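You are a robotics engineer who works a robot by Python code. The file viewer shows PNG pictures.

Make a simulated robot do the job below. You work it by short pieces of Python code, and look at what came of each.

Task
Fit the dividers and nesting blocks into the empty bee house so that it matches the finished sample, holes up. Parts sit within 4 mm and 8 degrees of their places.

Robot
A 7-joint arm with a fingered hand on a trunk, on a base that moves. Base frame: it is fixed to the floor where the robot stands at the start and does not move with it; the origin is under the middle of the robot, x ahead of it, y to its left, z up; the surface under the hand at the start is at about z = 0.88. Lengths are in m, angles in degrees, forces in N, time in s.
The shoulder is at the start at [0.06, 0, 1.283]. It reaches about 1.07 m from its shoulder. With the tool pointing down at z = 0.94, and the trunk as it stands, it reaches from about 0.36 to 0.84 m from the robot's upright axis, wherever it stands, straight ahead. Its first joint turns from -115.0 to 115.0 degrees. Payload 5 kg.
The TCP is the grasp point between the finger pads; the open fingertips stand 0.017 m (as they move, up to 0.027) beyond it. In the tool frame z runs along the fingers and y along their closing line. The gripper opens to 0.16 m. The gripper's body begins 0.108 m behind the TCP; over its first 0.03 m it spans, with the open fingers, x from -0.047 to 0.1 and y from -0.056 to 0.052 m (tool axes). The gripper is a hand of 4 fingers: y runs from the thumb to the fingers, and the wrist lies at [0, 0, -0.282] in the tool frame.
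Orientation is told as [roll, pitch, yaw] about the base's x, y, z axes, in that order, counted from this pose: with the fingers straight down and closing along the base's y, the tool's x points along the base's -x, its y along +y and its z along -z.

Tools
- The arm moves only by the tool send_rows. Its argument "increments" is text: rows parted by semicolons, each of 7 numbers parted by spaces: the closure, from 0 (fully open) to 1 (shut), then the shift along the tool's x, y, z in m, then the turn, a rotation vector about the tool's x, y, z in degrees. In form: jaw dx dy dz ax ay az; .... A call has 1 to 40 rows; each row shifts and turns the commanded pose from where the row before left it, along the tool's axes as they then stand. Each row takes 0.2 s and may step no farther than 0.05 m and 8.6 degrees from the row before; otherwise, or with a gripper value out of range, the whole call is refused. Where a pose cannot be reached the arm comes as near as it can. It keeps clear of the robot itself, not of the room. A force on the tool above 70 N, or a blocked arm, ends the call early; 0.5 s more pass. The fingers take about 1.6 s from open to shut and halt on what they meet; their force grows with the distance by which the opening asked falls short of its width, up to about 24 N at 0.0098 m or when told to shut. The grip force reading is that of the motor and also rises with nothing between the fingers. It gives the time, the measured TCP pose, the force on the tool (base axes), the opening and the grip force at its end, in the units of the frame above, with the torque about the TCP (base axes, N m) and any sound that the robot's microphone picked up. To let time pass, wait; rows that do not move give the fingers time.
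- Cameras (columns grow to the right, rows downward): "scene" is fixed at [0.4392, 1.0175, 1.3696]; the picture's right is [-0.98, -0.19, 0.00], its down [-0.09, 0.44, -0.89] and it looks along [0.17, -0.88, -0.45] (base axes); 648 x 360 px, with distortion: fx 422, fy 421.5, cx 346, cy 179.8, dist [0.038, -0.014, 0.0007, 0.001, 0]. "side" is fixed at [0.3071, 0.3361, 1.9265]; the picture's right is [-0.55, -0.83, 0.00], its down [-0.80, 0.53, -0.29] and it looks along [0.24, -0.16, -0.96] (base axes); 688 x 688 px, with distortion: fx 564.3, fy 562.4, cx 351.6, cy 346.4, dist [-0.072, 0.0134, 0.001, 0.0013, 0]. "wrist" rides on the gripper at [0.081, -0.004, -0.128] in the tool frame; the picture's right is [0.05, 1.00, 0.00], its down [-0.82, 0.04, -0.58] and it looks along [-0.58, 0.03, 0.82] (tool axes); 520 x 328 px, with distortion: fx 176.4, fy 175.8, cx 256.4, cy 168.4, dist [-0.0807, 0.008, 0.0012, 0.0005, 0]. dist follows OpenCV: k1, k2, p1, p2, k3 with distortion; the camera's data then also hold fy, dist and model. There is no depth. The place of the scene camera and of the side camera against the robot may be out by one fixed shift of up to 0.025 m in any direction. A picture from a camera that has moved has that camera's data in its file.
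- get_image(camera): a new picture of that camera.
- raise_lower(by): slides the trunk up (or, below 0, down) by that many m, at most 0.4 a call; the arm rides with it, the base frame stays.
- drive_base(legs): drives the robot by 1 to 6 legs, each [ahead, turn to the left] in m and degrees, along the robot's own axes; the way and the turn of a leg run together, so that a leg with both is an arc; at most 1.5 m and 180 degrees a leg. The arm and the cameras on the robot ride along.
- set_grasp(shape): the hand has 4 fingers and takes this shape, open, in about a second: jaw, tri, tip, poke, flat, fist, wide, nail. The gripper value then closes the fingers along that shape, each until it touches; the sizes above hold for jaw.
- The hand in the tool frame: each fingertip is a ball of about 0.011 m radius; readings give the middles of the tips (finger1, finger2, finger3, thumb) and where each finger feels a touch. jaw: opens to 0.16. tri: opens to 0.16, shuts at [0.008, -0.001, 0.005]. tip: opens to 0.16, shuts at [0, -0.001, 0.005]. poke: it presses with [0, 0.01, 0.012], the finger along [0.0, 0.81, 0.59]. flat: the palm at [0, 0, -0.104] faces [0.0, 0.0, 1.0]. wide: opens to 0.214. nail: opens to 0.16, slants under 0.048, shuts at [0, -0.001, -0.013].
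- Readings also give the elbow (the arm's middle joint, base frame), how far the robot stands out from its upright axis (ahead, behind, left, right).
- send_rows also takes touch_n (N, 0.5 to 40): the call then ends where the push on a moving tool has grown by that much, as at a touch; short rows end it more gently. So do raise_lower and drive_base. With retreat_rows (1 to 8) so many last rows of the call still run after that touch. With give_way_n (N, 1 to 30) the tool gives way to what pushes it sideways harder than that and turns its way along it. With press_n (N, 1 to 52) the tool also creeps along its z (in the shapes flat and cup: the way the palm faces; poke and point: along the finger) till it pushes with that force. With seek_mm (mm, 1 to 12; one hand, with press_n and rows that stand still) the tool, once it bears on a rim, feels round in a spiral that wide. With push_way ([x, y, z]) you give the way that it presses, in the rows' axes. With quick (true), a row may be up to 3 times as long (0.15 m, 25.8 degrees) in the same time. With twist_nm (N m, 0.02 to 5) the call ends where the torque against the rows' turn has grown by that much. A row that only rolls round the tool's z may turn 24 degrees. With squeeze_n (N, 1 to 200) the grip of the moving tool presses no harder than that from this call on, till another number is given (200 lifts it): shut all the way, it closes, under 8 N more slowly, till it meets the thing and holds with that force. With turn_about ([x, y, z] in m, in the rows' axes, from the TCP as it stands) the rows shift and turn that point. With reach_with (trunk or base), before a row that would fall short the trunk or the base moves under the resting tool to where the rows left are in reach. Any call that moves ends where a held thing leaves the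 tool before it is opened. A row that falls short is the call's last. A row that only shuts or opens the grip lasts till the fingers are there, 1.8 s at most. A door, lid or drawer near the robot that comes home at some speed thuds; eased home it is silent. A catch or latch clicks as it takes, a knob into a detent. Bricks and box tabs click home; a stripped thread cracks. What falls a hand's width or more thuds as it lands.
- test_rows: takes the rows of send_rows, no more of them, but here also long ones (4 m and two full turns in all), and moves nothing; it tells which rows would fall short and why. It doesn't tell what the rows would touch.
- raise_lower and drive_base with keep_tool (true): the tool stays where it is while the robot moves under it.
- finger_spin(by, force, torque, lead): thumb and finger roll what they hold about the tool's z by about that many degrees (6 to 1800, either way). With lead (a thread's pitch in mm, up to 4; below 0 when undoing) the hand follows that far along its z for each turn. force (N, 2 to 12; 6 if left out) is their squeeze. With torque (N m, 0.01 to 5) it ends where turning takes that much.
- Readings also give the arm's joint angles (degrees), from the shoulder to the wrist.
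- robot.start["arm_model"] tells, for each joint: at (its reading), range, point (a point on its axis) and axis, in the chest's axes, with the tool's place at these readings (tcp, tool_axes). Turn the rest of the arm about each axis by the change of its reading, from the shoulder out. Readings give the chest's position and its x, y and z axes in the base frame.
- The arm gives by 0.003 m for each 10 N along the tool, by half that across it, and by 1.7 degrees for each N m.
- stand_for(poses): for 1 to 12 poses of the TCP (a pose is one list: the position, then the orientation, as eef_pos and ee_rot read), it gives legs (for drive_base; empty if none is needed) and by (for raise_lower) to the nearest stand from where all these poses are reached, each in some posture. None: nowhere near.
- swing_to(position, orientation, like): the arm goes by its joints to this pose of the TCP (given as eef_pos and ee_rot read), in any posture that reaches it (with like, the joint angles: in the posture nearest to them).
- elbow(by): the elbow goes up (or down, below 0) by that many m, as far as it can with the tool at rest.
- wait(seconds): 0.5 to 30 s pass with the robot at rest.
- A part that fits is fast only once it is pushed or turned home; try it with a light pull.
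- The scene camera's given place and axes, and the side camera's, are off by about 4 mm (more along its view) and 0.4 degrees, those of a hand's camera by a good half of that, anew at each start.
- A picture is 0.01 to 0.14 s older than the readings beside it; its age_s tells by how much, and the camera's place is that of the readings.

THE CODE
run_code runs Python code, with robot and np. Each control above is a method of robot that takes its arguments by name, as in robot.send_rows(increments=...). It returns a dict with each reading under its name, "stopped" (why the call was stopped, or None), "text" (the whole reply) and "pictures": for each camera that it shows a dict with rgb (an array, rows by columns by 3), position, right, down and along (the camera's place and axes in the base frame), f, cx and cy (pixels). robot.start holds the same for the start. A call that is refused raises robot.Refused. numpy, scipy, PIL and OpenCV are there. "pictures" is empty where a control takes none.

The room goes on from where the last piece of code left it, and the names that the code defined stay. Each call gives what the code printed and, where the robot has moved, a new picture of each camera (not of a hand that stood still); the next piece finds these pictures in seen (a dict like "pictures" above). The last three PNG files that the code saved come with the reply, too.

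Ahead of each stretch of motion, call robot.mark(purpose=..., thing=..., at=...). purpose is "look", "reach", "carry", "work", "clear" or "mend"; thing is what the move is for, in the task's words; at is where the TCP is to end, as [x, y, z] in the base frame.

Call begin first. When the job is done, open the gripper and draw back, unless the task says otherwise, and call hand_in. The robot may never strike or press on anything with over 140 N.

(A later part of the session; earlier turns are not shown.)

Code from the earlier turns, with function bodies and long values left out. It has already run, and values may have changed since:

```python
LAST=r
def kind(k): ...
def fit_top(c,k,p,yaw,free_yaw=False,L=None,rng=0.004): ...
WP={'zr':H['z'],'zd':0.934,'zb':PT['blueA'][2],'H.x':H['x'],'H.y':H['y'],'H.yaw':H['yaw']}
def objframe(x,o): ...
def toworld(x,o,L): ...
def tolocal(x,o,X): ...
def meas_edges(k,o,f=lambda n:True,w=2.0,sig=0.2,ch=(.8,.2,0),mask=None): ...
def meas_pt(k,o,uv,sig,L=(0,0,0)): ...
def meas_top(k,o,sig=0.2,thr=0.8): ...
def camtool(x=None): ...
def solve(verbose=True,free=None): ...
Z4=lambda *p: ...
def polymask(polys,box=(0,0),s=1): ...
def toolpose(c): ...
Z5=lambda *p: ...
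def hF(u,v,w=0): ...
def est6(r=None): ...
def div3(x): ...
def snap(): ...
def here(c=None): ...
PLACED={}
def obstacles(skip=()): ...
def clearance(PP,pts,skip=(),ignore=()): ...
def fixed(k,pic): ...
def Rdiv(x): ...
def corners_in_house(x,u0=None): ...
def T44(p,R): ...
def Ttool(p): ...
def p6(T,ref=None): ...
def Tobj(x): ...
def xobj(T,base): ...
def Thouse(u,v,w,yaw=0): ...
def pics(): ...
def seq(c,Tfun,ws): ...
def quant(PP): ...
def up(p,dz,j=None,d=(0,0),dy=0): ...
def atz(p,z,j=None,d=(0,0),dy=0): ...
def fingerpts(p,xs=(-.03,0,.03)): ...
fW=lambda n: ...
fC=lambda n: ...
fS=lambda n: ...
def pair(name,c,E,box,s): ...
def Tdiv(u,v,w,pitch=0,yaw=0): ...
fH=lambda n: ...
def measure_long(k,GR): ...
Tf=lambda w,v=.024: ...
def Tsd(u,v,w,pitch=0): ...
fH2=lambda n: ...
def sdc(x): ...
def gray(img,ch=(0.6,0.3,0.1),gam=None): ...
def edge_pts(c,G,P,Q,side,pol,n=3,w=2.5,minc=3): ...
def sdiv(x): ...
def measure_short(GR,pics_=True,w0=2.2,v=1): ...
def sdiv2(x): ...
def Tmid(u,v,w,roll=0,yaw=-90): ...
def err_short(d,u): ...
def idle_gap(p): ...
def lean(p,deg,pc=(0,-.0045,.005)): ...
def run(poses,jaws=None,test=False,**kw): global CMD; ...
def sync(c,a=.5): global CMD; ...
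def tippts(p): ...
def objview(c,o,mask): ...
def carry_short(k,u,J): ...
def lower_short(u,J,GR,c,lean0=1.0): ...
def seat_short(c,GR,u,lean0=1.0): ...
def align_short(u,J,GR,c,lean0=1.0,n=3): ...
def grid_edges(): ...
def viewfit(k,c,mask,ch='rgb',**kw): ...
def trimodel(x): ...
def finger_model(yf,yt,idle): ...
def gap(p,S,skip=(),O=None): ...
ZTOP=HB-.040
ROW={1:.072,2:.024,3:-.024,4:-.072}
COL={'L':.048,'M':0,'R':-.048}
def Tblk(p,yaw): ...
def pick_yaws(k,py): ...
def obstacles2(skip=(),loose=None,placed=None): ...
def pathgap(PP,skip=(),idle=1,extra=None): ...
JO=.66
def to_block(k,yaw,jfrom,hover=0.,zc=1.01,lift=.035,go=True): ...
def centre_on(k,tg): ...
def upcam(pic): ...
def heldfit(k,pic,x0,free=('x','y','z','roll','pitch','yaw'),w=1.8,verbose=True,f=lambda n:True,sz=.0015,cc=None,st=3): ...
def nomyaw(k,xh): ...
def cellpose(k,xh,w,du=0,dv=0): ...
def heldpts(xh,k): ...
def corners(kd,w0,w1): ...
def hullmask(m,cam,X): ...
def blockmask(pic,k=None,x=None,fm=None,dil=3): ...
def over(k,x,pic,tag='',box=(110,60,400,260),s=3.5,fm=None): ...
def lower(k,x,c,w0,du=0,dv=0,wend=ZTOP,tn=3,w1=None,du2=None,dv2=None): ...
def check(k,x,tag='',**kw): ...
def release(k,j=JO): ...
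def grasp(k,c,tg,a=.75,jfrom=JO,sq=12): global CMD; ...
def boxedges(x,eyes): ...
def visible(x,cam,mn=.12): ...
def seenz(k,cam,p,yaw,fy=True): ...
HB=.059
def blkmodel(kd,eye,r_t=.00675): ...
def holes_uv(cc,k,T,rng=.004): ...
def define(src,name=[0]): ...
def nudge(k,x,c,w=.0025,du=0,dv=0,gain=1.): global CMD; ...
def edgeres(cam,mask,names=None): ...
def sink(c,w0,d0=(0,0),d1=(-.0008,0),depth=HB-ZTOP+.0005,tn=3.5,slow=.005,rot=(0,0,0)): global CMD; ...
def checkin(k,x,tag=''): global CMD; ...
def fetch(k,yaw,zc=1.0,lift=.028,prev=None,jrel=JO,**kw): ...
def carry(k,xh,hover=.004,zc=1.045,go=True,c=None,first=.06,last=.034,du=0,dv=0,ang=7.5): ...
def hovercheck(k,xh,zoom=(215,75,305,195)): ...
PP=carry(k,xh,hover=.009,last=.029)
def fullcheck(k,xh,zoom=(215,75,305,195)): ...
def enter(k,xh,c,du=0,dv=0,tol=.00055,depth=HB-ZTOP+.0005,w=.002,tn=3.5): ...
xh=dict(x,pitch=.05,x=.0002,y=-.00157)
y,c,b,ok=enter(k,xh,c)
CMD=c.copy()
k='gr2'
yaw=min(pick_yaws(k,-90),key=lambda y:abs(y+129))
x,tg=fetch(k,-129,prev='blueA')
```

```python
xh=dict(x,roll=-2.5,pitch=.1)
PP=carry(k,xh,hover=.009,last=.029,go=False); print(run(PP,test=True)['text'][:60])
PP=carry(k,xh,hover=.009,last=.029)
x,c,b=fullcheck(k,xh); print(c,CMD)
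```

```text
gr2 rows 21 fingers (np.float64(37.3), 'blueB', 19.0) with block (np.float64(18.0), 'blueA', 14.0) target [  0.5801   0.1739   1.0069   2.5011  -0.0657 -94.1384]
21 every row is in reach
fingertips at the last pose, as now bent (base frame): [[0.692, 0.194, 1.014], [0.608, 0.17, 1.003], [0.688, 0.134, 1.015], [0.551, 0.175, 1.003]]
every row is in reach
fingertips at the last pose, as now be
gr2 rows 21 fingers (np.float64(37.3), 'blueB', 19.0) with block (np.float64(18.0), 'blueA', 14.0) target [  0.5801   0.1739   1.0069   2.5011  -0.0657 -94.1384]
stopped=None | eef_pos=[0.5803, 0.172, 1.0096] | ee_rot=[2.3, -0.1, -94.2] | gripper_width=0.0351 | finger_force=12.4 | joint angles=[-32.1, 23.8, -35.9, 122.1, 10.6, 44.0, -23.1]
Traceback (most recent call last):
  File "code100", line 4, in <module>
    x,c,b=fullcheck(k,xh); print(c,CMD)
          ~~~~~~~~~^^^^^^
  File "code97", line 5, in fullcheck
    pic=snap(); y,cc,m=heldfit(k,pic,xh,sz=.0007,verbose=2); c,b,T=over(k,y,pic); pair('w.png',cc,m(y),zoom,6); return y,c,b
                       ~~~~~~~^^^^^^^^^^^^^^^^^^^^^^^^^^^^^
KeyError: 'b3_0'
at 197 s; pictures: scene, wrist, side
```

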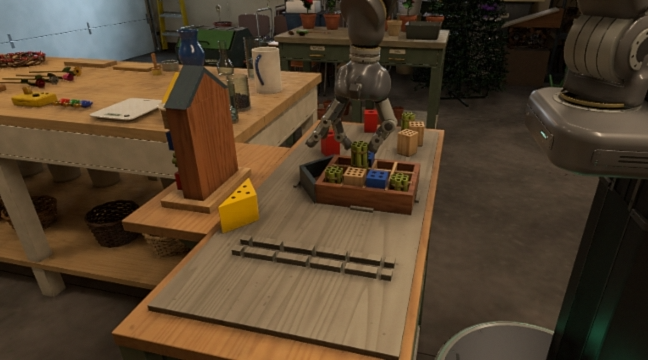

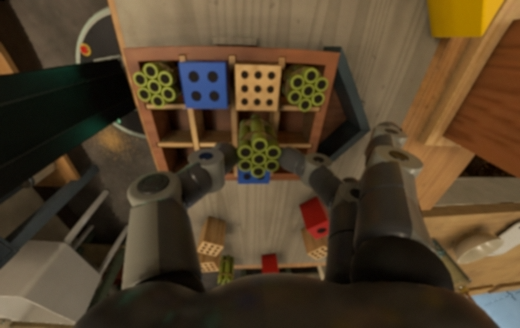

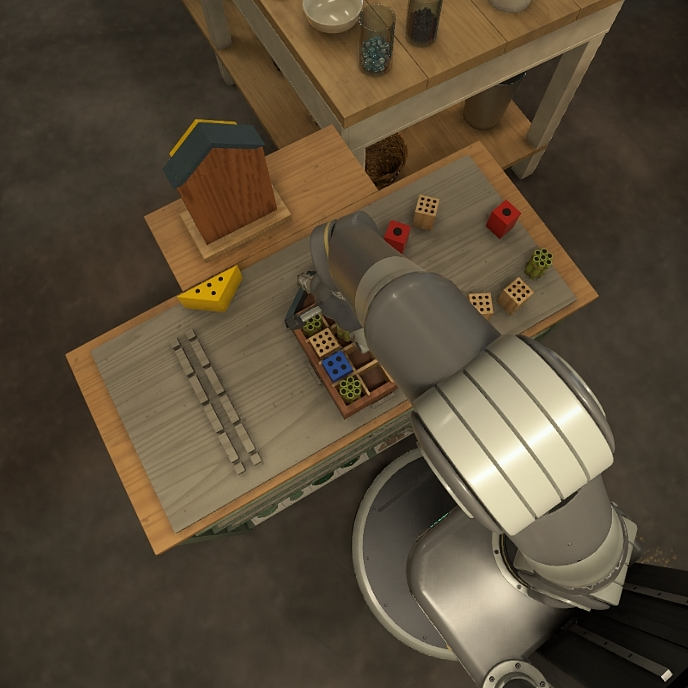

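```python
define('''
def blkmodel(kd,eye,r_t=.00675):
    """edges of a block whose top centre and axes are given by x; eye: the camera's place in the same frame"""
    memo={}
    def model(x):
        T=Tobj(x); R=T[:3,:3]; F=lambda a,b,w=0: T[:3,3]+R@np.array([a,b,w]); e=memo.setdefault('e',R.T@(eye-T[:3,3])); E={}
        H=x.get('H',HB); P_,rad=HP[kd]
        for i,p in enumerate(P_):
            for j in range(4):
                a=2*np.pi*j/4; n=np.array([np.cos(a),np.sin(a)]); t=np.array([-n[1],n[0]])*rad*.25
                E[f'h{i}_{j}']=(F(*(p+n*rad-t)),F(*(p+n*rad+t)),R@np.r_[n,0],1,1)
        if kd=='gr':
            r=r_t; o=1+np.argsort(np.linalg.norm(P_[1:]-e[:2],axis=1)); ds=np.linalg.norm(P_[o]-e[:2],axis=1); side=ds[2]-ds[1]<ds[1]-ds[0]
            for i in o[:3 if side else 2]:
                p=P_[i]; d=e[:2]-p; a0=np.arctan2(d[1],d[0]); sg=np.sign(e[0]*p[1]-e[1]*p[0])
                for j,da in enumerate((-45,-15,15,45) if not side or i==o[0] else (sg*10,sg*35,sg*60)):
                    a=a0+np.radians(da); n=np.array([np.cos(a),np.sin(a)]); t=np.array([-n[1],n[0]])*r*.15
                    E[f'b{i}_{j}']=(F(*(p+n*r-t),-H),F(*(p+n*r+t),-H),-R@np.r_[n,0],0,1)
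        else:
            h=x.get('h',.02025); near=int(np.argmax([(rot2(90*q)@[1,0])@e[:2] for q in range(4)]))
            for i in range(4):
                n=rot2(90*i)@[1,0]; t=rot2(90*i)@[0,1]
                E[f't{i}']=(F(*(n*h-t*.017)),F(*(n*h+t*.017)),-R@np.r_[n,0],0,4)
                if i==near:
                    E['bot']=(F(*(n*h-t*.017),-H),F(*(n*h+t*.017),-H),-R@np.r_[n,0],0,5)
                    for sg in(1,-1): E[f'v{sg}']=(F(*(n*h+sg*t*h),-.006),F(*(n*h+sg*t*h),-H+.006),-sg*R@np.r_[t,0],0,4)
        return E
    return model
''')
x,c,b=fullcheck(k,xh); print(c,CMD)
pic=snap(); mk=blockmask(pic,k,x); cam=viewfit(k,pic,mk); print(edgeres(cam,mk))
for q in PLACED:
    qq,yw,s=fit_top(cam,q,PLACED[q],WP['H.yaw']+(90 if kind(q)=='gr' else 0),free_yaw=True); print(q,((tolocal(WP,'H',qq)-tolocal(WP,'H',PLACED[q]))*1000).round(1),round(yw-WP['H.yaw'],1),round(s,2))
```

```text
gr2 x=-0.23(0.30) y=-0.99(0.07) z=-0.59(0.50) roll=-3.19(0.24) pitch=0.63(0.22) yaw=0.52(0.31) score 0.95 n 10 rms edges 0.34 holes 0.09
   {'b4_0': [-0.21], 'b4_1': [0.19], 'b4_2': [0.05], 'b4_3': [0.05], 'b5_0': [0.24], 'b5_1': [0.0], 'b5_2': [-0.19], 'b3_0': [-0.66], 'b3_1': [0.64], 'b3_2': [-0.37]}
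gr2 dt [ 1.  -0.3  1.3] dr [-0.04 -0.   -0.3 ] n 29 rms 0.29
 foot (u,v,w) [ 0.  -1.4  8.9] top [ 0.8 -1.8 67.9] yaw -0.62
[  0.5806   0.1726   1.0075   2.4554  -0.1932 -94.5104] [  0.5801   0.1739   1.0069   2.5011  -0.0657 -94.1384]
gr2 dt [ 1.1 -0.3  1.2] dr [-0.04 -0.   -0.31] n 29 rms 0.30
{'inL2': [0.5, 0.3], 'inL3': [0.1, -0.0], 'outL': [-0.0, 0.3, 0.2, 0.2, 0.1, 0.1, 0.0, -0.1, -0.2], 'ldR01': [-0.1], 'ldR0-1': [0.1], 'outR': [0.5], 'inF1': [-0.2, -0.2], 'outF': [-0.1, 0.0, -0.1, -0.2], 'inN0': [-0.1], 'inN1': [-0.2, -0.2], 'sd011': [0.4], 'sd01-1': [-0.8], 'sd11-1': [-0.7], 'sd221': [-0.8]}
gr3 [0.4 0.4 0. ] 89.9 0.95
blueB [-1.2  0.3  0. ] -0.1 0.99
gr1 [ 0.3 -1.   0. ] 88.0 0.96
tan1 [-0. -1.  0.] -0.2 0.94
blueA [-2.4  3.9  0. ] 15.8 0.58
at 197 s; pictures: ov.png, w.png
```

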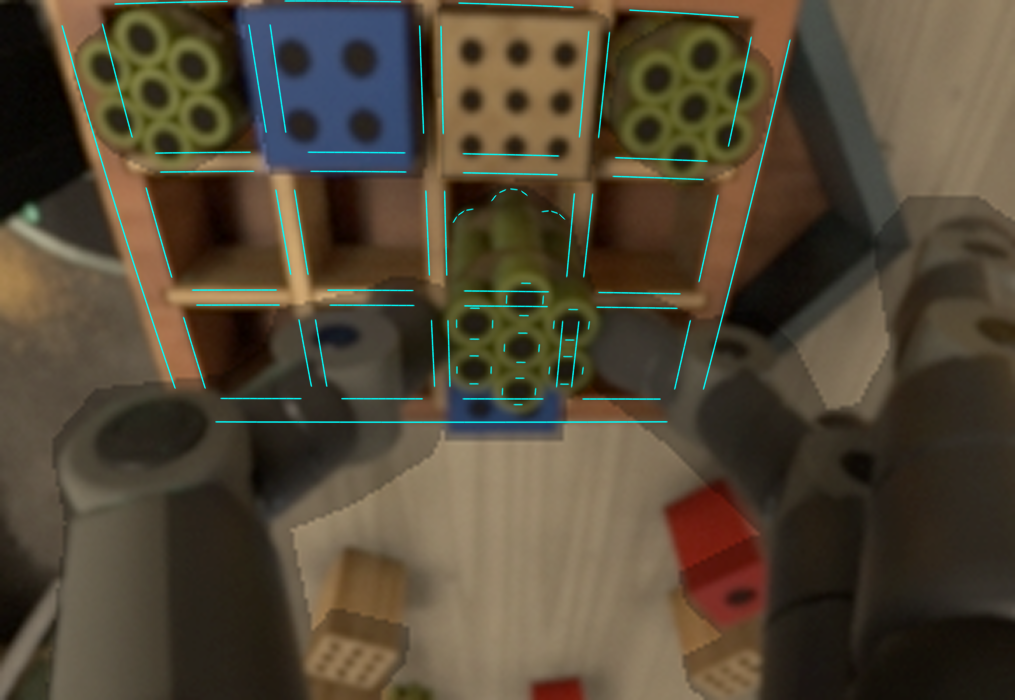

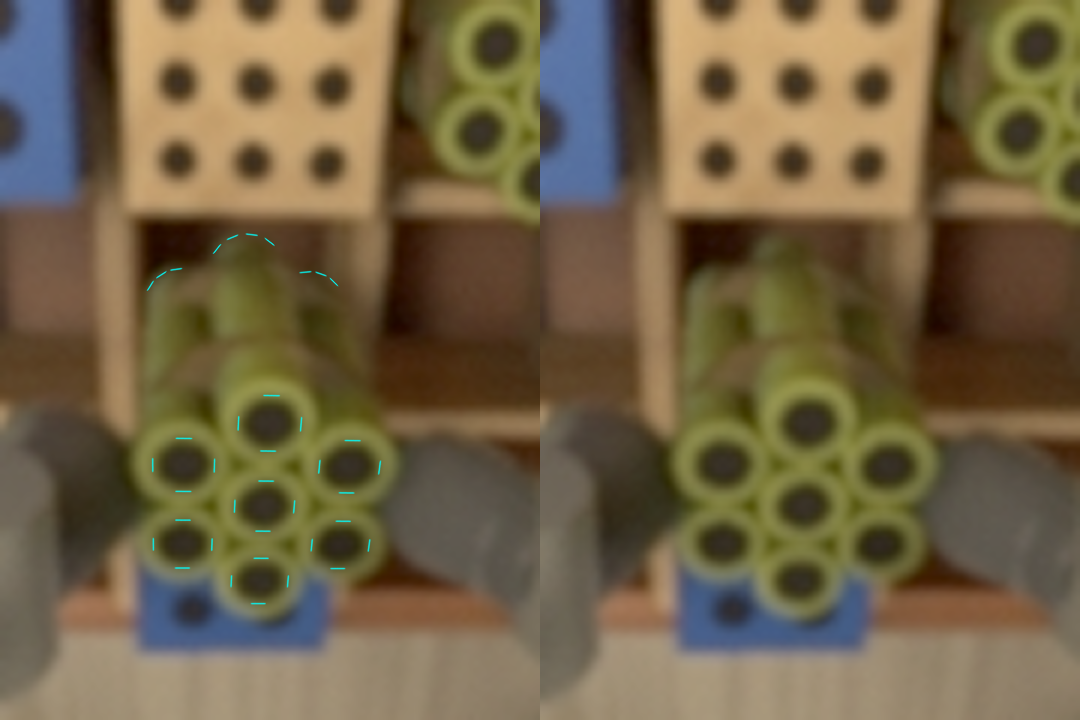

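```python
WP['H.yaw']+=.2; c,b,T=over(k,x,snap())
xh=dict(x,roll=-2.9,pitch=.5)
y,c,b,ok=enter(k,xh,c,tol=.0007)
```

```text
gr2 dt [ 0.9 -0.3  1.2] dr [-0.03  0.01 -0.1 ] n 28 rms 0.26
 foot (u,v,w) [ 0.1 -1.4  8.8] top [ 0.9 -1.8 67.8] yaw -0.62
gr2 dt [ 0.4  0.6 -0.3] dr [ 0.    0.   -0.11] n 23 rms 0.22
 foot (u,v,w) [ 0.2 -0.3  2. ] top [ 0.8 -0.5 61. ] yaw -0.00
11 rows
stopped=None | eef_pos=[0.5817, 0.1736, 0.9625] | ee_rot=[2.3, -0.3, -93.8] | ft_force=[-0.3, -0.1, 0.4] | wrist_torque=[0.0, 0.0, 0.01] | gripper_width=0.0352
gr2 x=-0.02(0.29) y=-1.00(0.06) z=-0.84(0.47) yaw=0.60(0.29) score 0.96 n 0 rms edges nan holes 0.06
gr2 dt [ 1.1 -0.2  0.3] dr [-0.02 -0.03 -0.15] n 26 rms 0.41
 foot (u,v,w) [  0.6   1.2 -37.2] top [ 1.1  0.9 21.8] yaw -0.14
at 201 s; pictures: scene, wrist, side, ov.png
```

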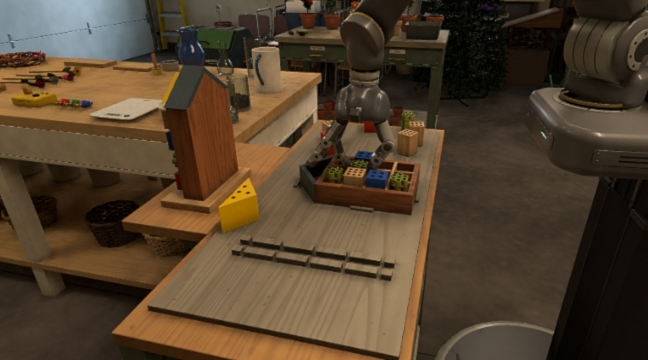

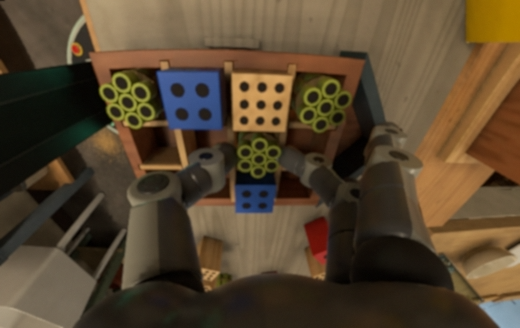

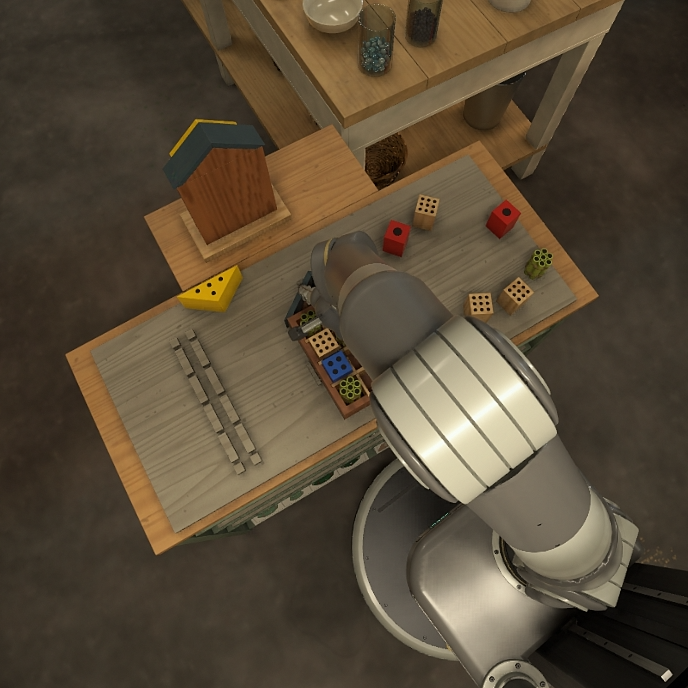

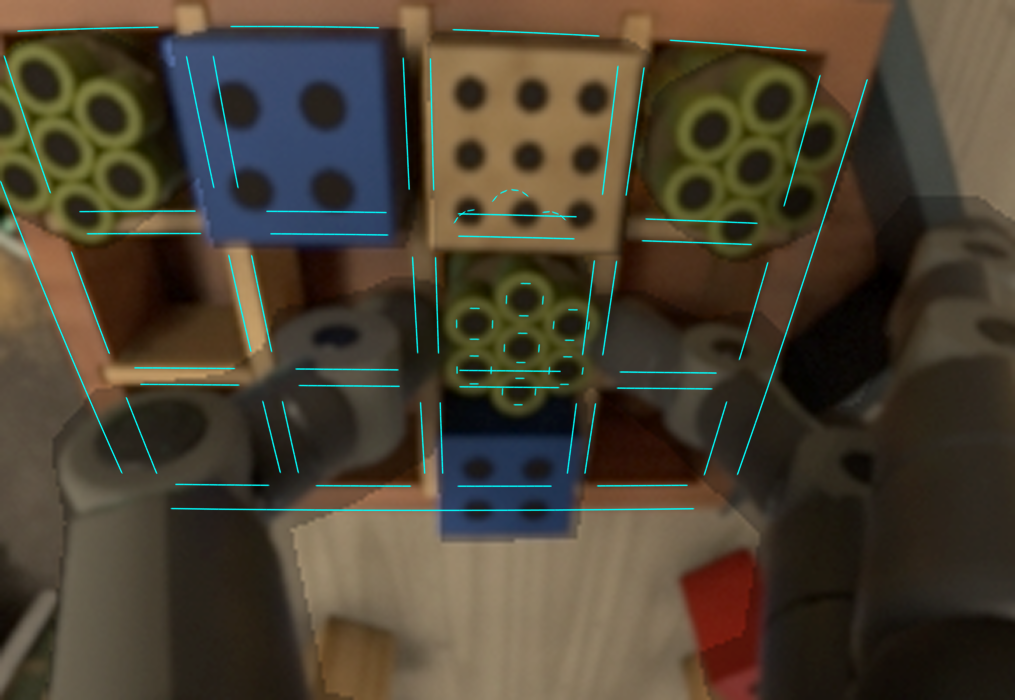

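```python
CMD=c.copy(); PLACED['gr2']=hF(ROW[2],COL['M'],ZTOP)
k='tan2'; yaw=min(pick_yaws(k,-180),key=lambda y:abs(y+138)); tg=to_block(k,yaw,JO,hover=0,zc=1.0,lift=.03,go=False); print(tg)
x,tg=fetch(k,-138,prev='gr2',lift=.03); print(LAST['elbow'],LAST['joint angles'])
```

```text
tan2 rows 12 gap (np.float64(11.7), 'red1', 10.0) to the block itself (np.float64(20.9), 'gr2', 0.0)
[   0.7096   -0.1017    0.9532    3.        0.     -138.    ]
tan2 rows 11 gap (np.float64(20.5), 'red1', 9.0) to the block itself (np.float64(21.7), 'gr2', 0.0)
stopped=None | eef_pos=[0.5816, 0.1738, 0.9624] | gripper_width=0.0547 | ft_force=[0.2, 0.1, 1.1]
tan2 rows 11 gap (np.float64(20.5), 'red1', 9.0) to the block itself (np.float64(21.7), 'gr2', 0.0)
stopped=None | eef_pos=[0.7104, -0.1016, 0.9791] | ee_rot=[2.8, 0.2, -137.7] | gripper_width=0.0547 | joint angles=[-1.9, 50.6, -41.5, 86.6, 20.6, 63.7, -17.0]
top seen off by [-1.8  1.6] -0.3 0.93
off (mm) [ 2.9 -0.5  1.2]
stopped=None | eef_pos=[0.7099, -0.1026, 0.9532] | ee_rot=[2.9, 0.2, -137.6] | ft_force=[-0.3, -0.3, 0.2] | gripper_width=0.037 | finger_force=11.9 | touch=[None, [0.0001, 0.019, 0.0047], None, [0.0003, -0.0212, 0.0038]]
tan2 x=-0.60(0.18) y=-1.73(0.05) z=1.89(0.28) roll=-3.15(0.24) pitch=-0.52(0.14) yaw=-0.52(0.23) score 0.89 n 29 rms edges 0.29 holes 0.16
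   {'t0': [0.01, 0.06, 0.26, 0.36], 't1': [-0.64, -0.49, -0.14, 0.06], 't2': [0.41, -0.09, -0.09, 0.21], 'bot': [-0.05, -0.1, -0.05, -0.05, -0.1], 'v1': [0.5, 0.45, 0.25, 0.05], 'v-1': [0.41, 0.36, 0.21, 0.55], 't3': [0.15, -0.15, -0.2, -0.05]}
[0.4538, 0.1454, 1.4338] [-1.1, 52.5, -40.1, 87.3, 22.8, 60.5, -17.1]
at 207 s; pictures: scene, wrist, side, w.png
```

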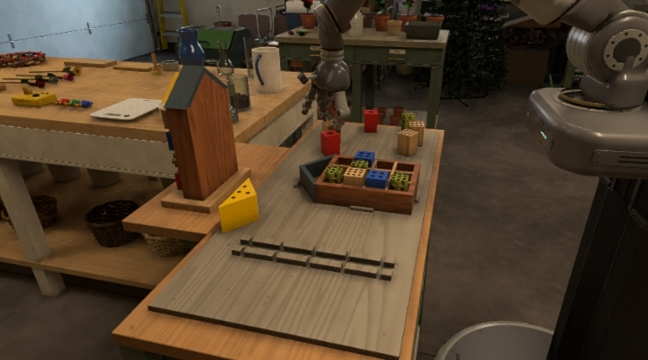

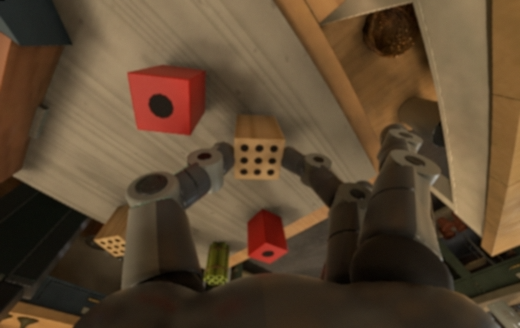

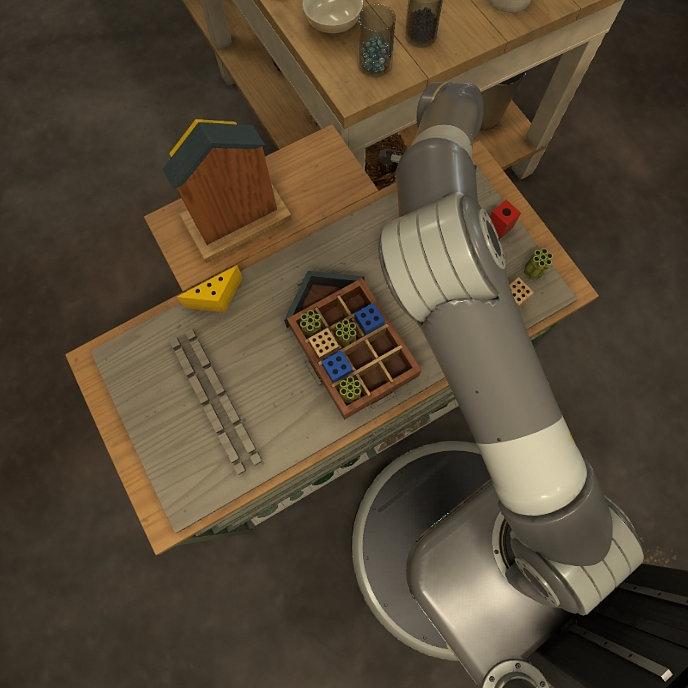

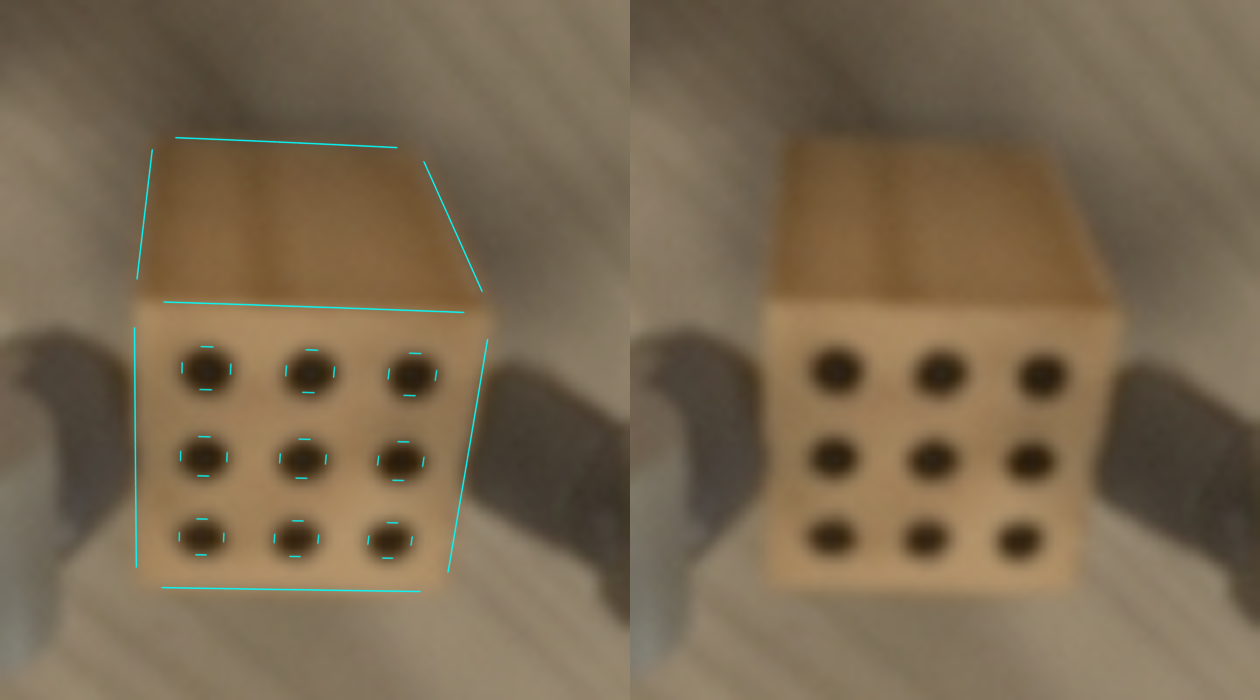

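```python
xh=x
PP=carry(k,xh,hover=.009,last=.029,go=False,first=.068); print(run(PP,test=True)['text'][:30])
Q=PP.copy(); Q[:,6]=.75; assert pathgap(Q[2:-5],idle=0,extra=heldpts(xh,k))[0]>10
PP=carry(k,xh,hover=.009,last=.029,first=.068)
x,c,b=fullcheck(k,xh); print(c,CMD)
```

```text
tan2 rows 17 fingers (np.float64(18.2), 'red1', 0.0) with block (np.float64(18.1), 'blueA', 10.0) target [   0.6236    0.1224    1.0052    3.153     0.4916 -182.5992]
17 every row is in reach
fingertips at the last pose, as now bent (base frame): [[0.646, 0.013, 1.013], [0.62, 0.094, 1.0], [0.587, 0.017, 1.01], [0.622, 0.152, 0.999]]
every row is in reach
fingerti
tan2 rows 17 fingers (np.float64(18.2), 'red1', 0.0) with block (np.float64(18.1), 'blueA', 10.0) target [   0.6236    0.1224    1.0052    3.153     0.4916 -182.5992]
stopped=None | eef_pos=[0.621, 0.1206, 1.0032] | ee_rot=[3.2, 0.6, 177.9] | gripper_width=0.0371 | finger_force=12.5 | joint angles=[-43.5, 42.0, -60.5, 113.4, 27.9, 59.5, 39.0]
tan2 x=-0.29(0.16) y=-1.70(0.04) z=1.34(0.28) roll=-2.30(0.21) pitch=0.02(0.14) yaw=-0.49(0.21) score 0.94 n 28 rms edges 0.29 holes 0.14
   {'t0': [0.6, 0.5, 0.55, 0.45], 't1': [-0.16, -0.26, -0.1, 0.1], 't2': [-0.06, -0.01, -0.06, -0.3], 'bot': [0.3, 0.05, 0.0, -0.2, 0.06], 'v1': [-0.55, -0.19, 0.01], 'v-1': [0.49, 0.09, 0.09, -0.52], 't3': [0.2, -0.05, -0.1, -0.14]}
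tan2 dt [-2.  -1.1 -0.3] dr [-0.03  0.01 -0.  ] n 36 rms 0.22
 foot (u,v,w) [-3.2 -3.1  7. ] top [-3.9 -2.2 66. ] yaw 0.50
[   0.6199    0.1205    1.0038    3.1713    0.6499 -182.1589] [   0.6236    0.1224    1.0052    3.153     0.4916 -182.5992]
at 211 s; pictures: scene, wrist, side, ov.png, w.png
```

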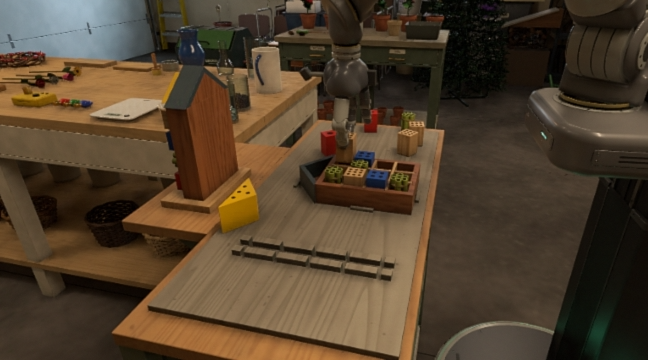

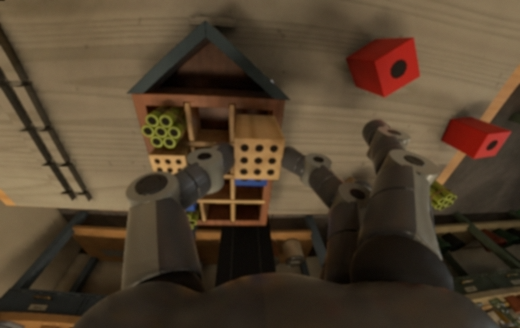

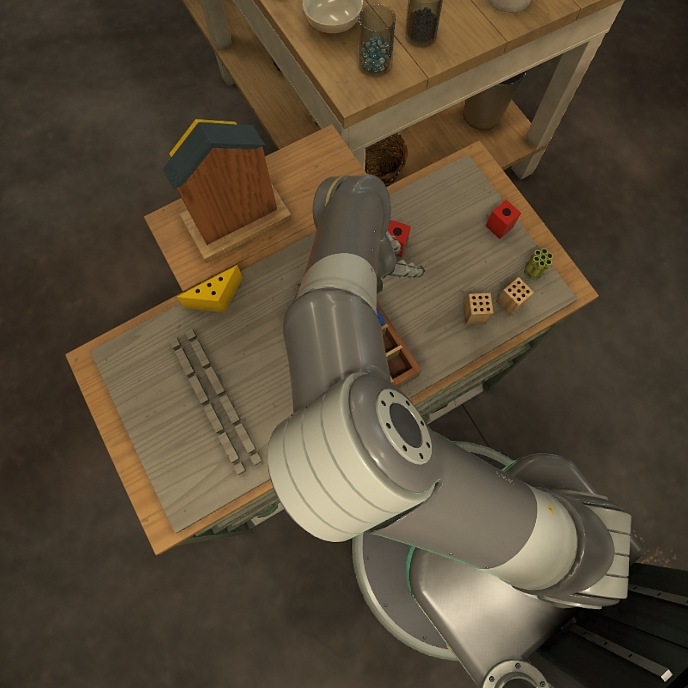

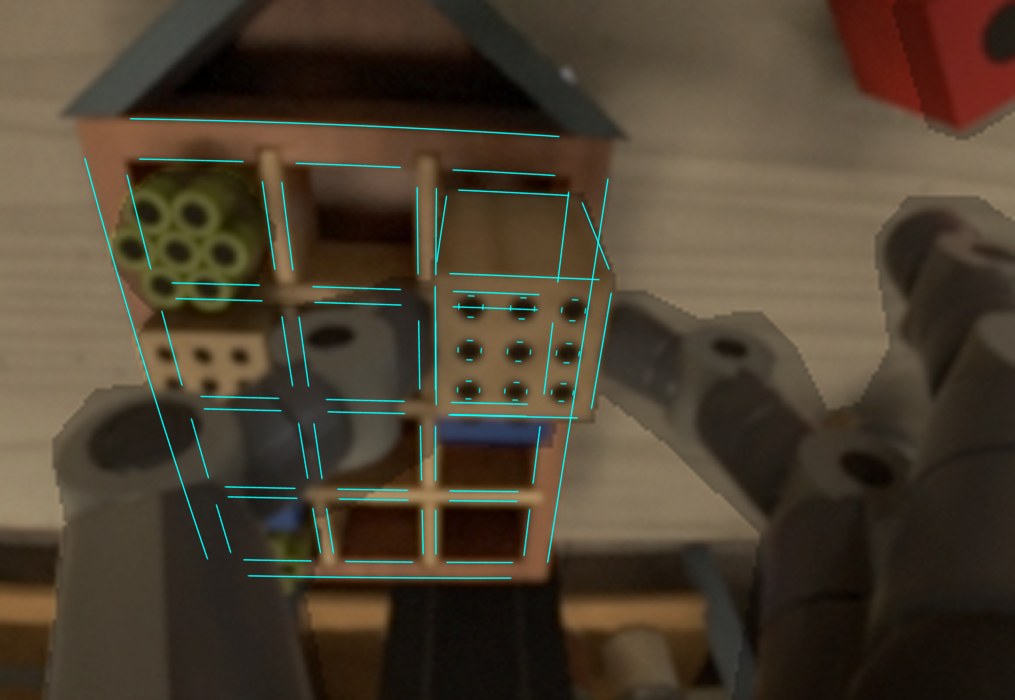

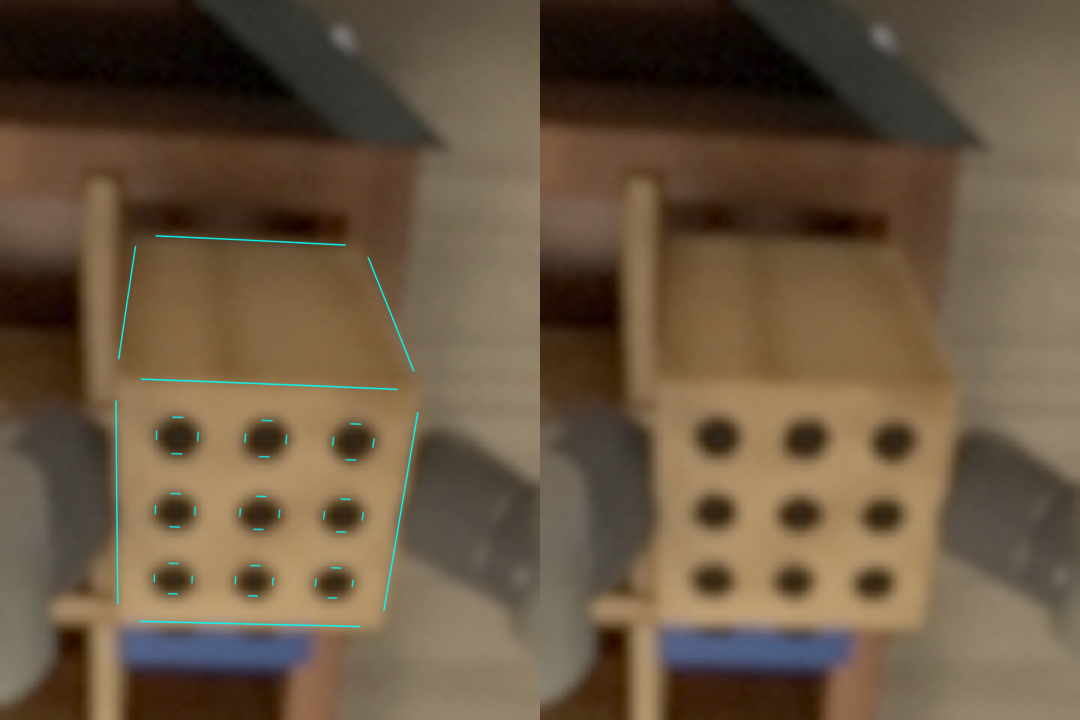

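```python
xh=dict(x,roll=-2.75,pitch=-.25,x=-.0004,z=.0015)
y,c,b,ok=enter(k,xh,c,tol=.0007)
```

```text
tan2 dt [-1.8 -2.  -0.5] dr [-0.05  0.04 -0.05] n 36 rms 0.26
 foot (u,v,w) [-0.6 -1.   2. ] top [-1.1 -0.5 61. ] yaw -0.12
tan2 dt [-1.6 -0.3 -0.4] dr [-0.02  0.06 -0.03] n 35 rms 0.28
 foot (u,v,w) [0.4 0.6 1.2] top [-0.   0.9 60.2] yaw 0.00
10 rows
stopped=None | eef_pos=[0.6241, 0.1235, 0.9603] | ee_rot=[3.2, 0.5, 177.3] | ft_force=[-0.6, 0.3, 0.9] | wrist_torque=[-0.04, 0.01, -0.02] | gripper_width=0.0371
tan2 x=-0.41(0.19) y=-1.71(0.05) z=1.48(0.31) yaw=-0.53(0.20) score 0.93 n 16 rms edges 0.37 holes 0.13
tan2 dt [-1.1 -0.8  0.1] dr [-0.03  0.06  0.02] n 34 rms 0.24
 foot (u,v,w) [  0.2   0.3 -36.9] top [-0.2  0.7 22.1] yaw -0.03
at 215 s; pictures: scene, wrist, side, ov.png
```

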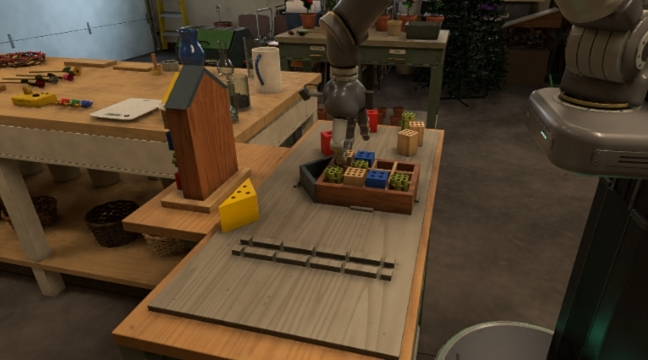

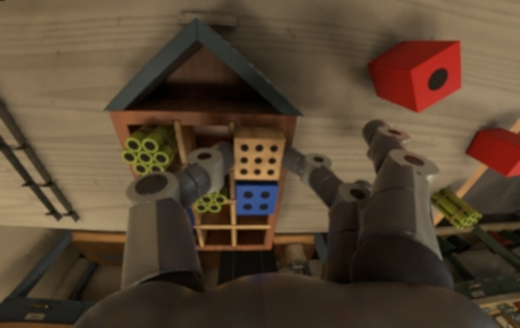

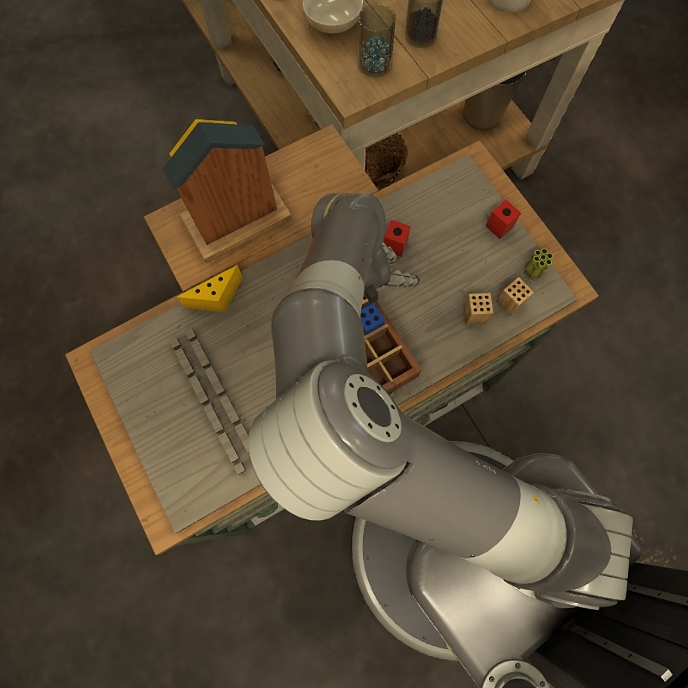

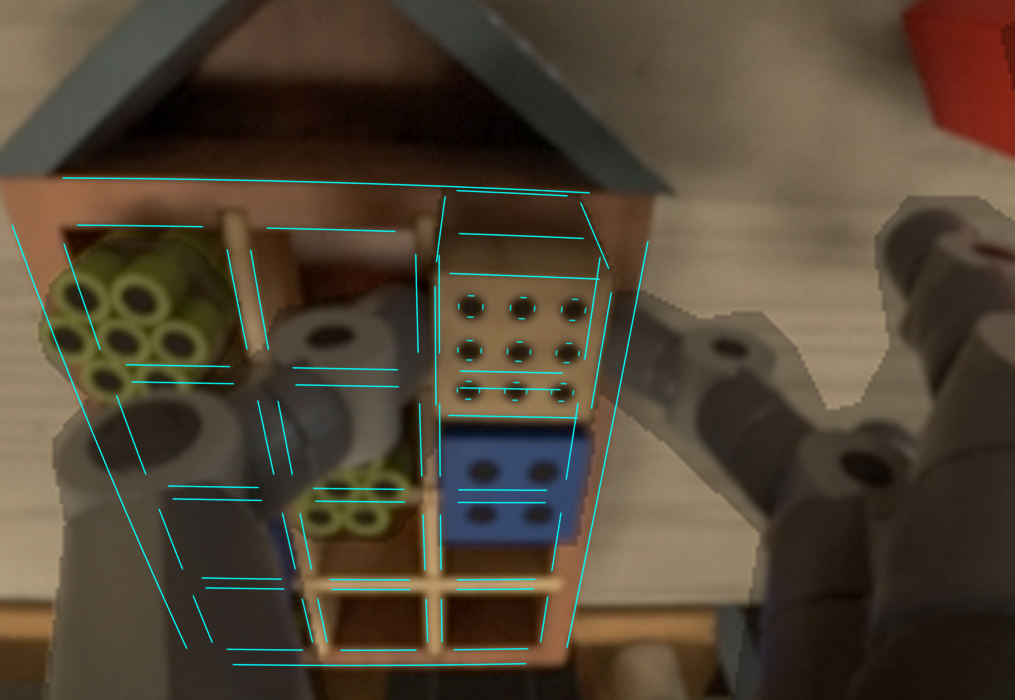

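```python
CMD=c.copy(); PLACED['tan2']=hF(ROW[1],COL['R'],ZTOP)
k='gr4'; yaw=min(pick_yaws(k,-180),key=lambda y:abs(y+199)); tg=to_block(k,yaw,JO,hover=0,zc=1.0,lift=.03,go=False); print(tg)
x,tg=fetch(k,-199,prev='tan2',lift=.03); print(LAST['elbow'],LAST['joint angles'])
```

```text
gr4 rows 13 gap (np.float64(18.8), 'tan2', 0.0) to the block itself (np.float64(18.8), 'tan2', 0.0)
[   0.4962   -0.2206    0.9532    3.        0.     -199.5   ]
gr4 rows 13 gap (np.float64(17.7), 'tan2', 0.0) to the block itself (np.float64(17.7), 'tan2', 0.0)
stopped=None | eef_pos=[0.6241, 0.1236, 0.9604] | gripper_width=0.055 | ft_force=[0.8, -1.0, -1.0]
gr4 rows 13 gap (np.float64(17.7), 'tan2', 0.0) to the block itself (np.float64(17.7), 'tan2', 0.0)
stopped=None | eef_pos=[0.4955, -0.2197, 0.9767] | ee_rot=[2.9, -0.3, 160.3] | gripper_width=0.0549 | joint angles=[2.4, 46.9, -57.2, 109.1, 31.9, 59.5, 13.2]
top seen off by [-0.7  1.6] 0.5 0.95
off (mm) [ 0.9 -0.5 -1.2]
stopped=None | eef_pos=[0.4975, -0.2193, 0.953] | ee_rot=[2.9, -0.3, 160.3] | ft_force=[-0.7, -0.3, 0.1] | gripper_width=0.0363 | finger_force=11.9 | touch=[None, [0.0, 0.0186, 0.0049], None, [0.0002, -0.0227, 0.0041]]
gr4 x=1.94(0.31) y=-3.03(0.06) z=2.20(0.48) roll=-1.09(0.20) pitch=-1.03(0.24) yaw=-88.38(0.33) score 0.95 n 7 rms edges 0.14 holes 0.09
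   {'b6_0': [0.06], 'b6_1': [0.21], 'b6_2': [0.17], 'b6_3': [-0.08], 'b5_0': [-0.19], 'b5_1': [0.02], 'b5_2': [-0.13]}
[0.4345, 0.109, 1.4585] [3.8, 49.0, -54.9, 109.2, 35.1, 56.9, 12.6]
at 222 s; pictures: scene, wrist, side, w.png
```

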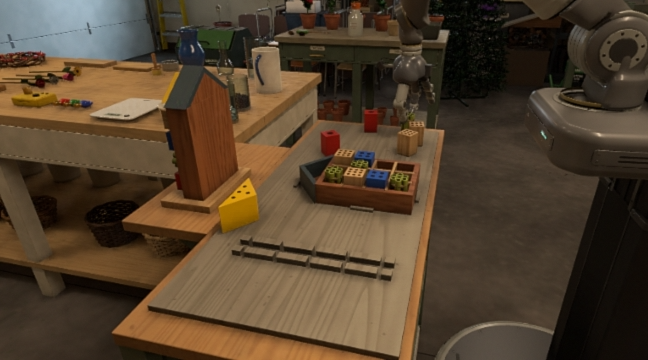

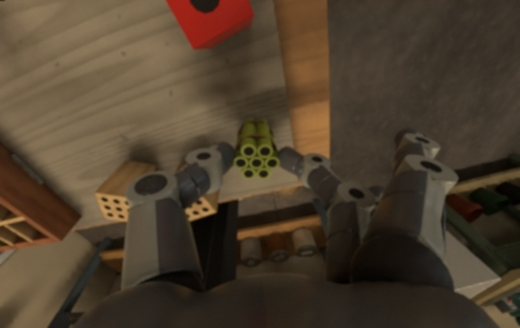

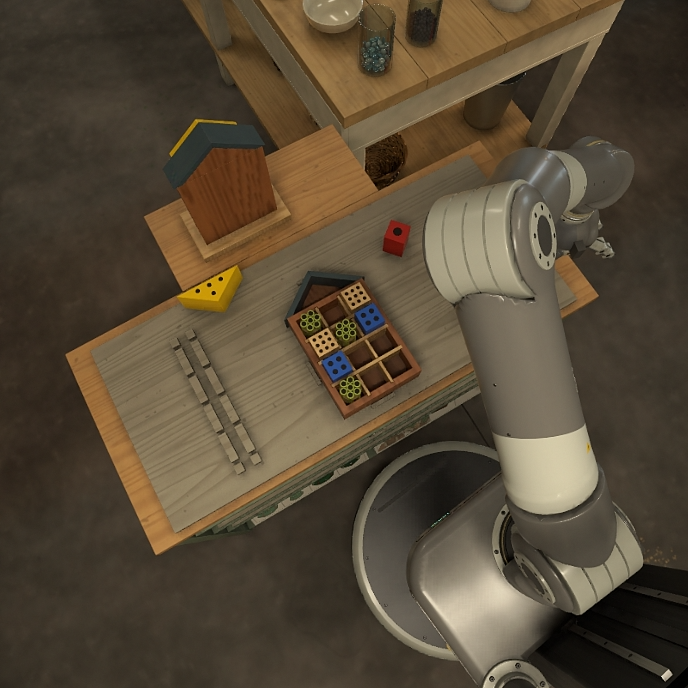

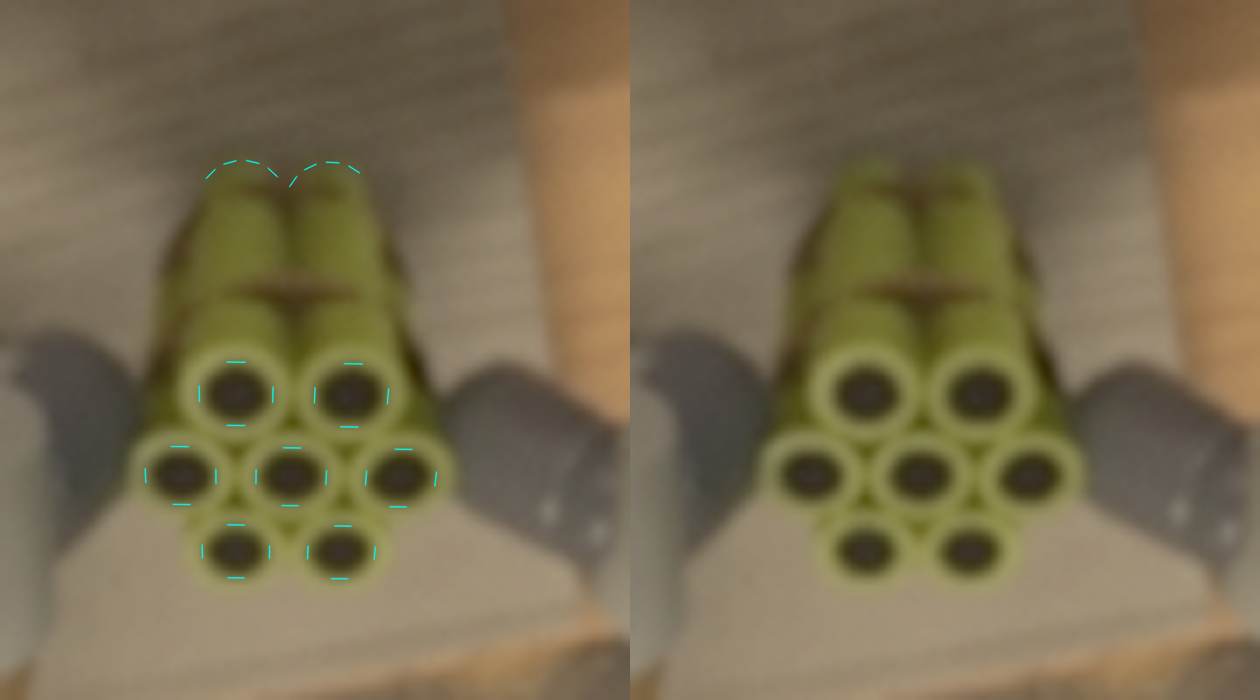

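```python
xh=x
def go_over(k,xh,**kw):
    PP=carry(k,xh,hover=.009,last=.029,go=False,first=.068,**kw); t=run(PP,test=True)['text']; assert 'every row is in reach' in t,t
    Q=PP.copy(); Q[:,6]=.75; assert pathgap(Q[2:-5],idle=0,extra=heldpts(xh,k))[0]>10
    carry(k,xh,hover=.009,last=.029,first=.068,**kw)
    x,c,b=fullcheck(k,xh); print('seen - commanded',((c-CMD)*[1000,1000,1000,1,1,1]).round(1)); return x,c,b
x,c,b=go_over(k,xh,du=.0005)
```

```text
gr4 rows 20 fingers (np.float64(26.2), 'tan4', 0.0) with block (np.float64(17.7), 'blueA', 13.0) target [   0.5306    0.1263    1.0048    1.0566   -1.0644 -184.7694]
20 every row is in reach
fingertips at the last pose, as now bent (base frame): [[0.551, 0.01, 1.015], [0.528, 0.102, 1.001], [0.491, 0.015, 1.017], [0.533, 0.159, 1.002]]
gr4 rows 20 fingers (np.float64(26.2), 'tan4', 0.0) with block (np.float64(17.7), 'blueA', 13.0) target [   0.5306    0.1263    1.0048    1.0566   -1.0644 -184.7694]
stopped=None | eef_pos=[0.5304, 0.1263, 1.0066] | ee_rot=[0.9, -1.2, 175.0] | gripper_width=0.0359 | finger_force=12.1 | joint angles=[-52.4, 34.7, -67.3, 127.7, 28.7, 56.0, 38.8]
gr4 x=1.89(0.27) y=-2.76(0.06) z=2.00(0.41) roll=-0.94(0.19) pitch=-1.91(0.30) yaw=-88.36(0.27) score 0.95 n 8 rms edges 0.27 holes 0.06
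   {'b6_0': [0.56], 'b6_1': [-0.1], 'b6_2': [-0.11], 'b6_3': [-0.27], 'b5_0': [-0.15], 'b5_1': [0.04], 'b5_2': [0.24], 'b5_3': [0.28]}
gr4 dt [-1.7 -1.4 -1.4] dr [-0.06  0.02 -0.  ] n 15 rms 0.18
 foot (u,v,w) [-0.7  1.1  9.8] top [-0.3  0.  68.7] yaw -0.23
seen - commanded [-0.8  0.3  0.9 -0.1 -0.3 -0.2]
at 226 s; pictures: scene, wrist, side, ov.png, w.png
```

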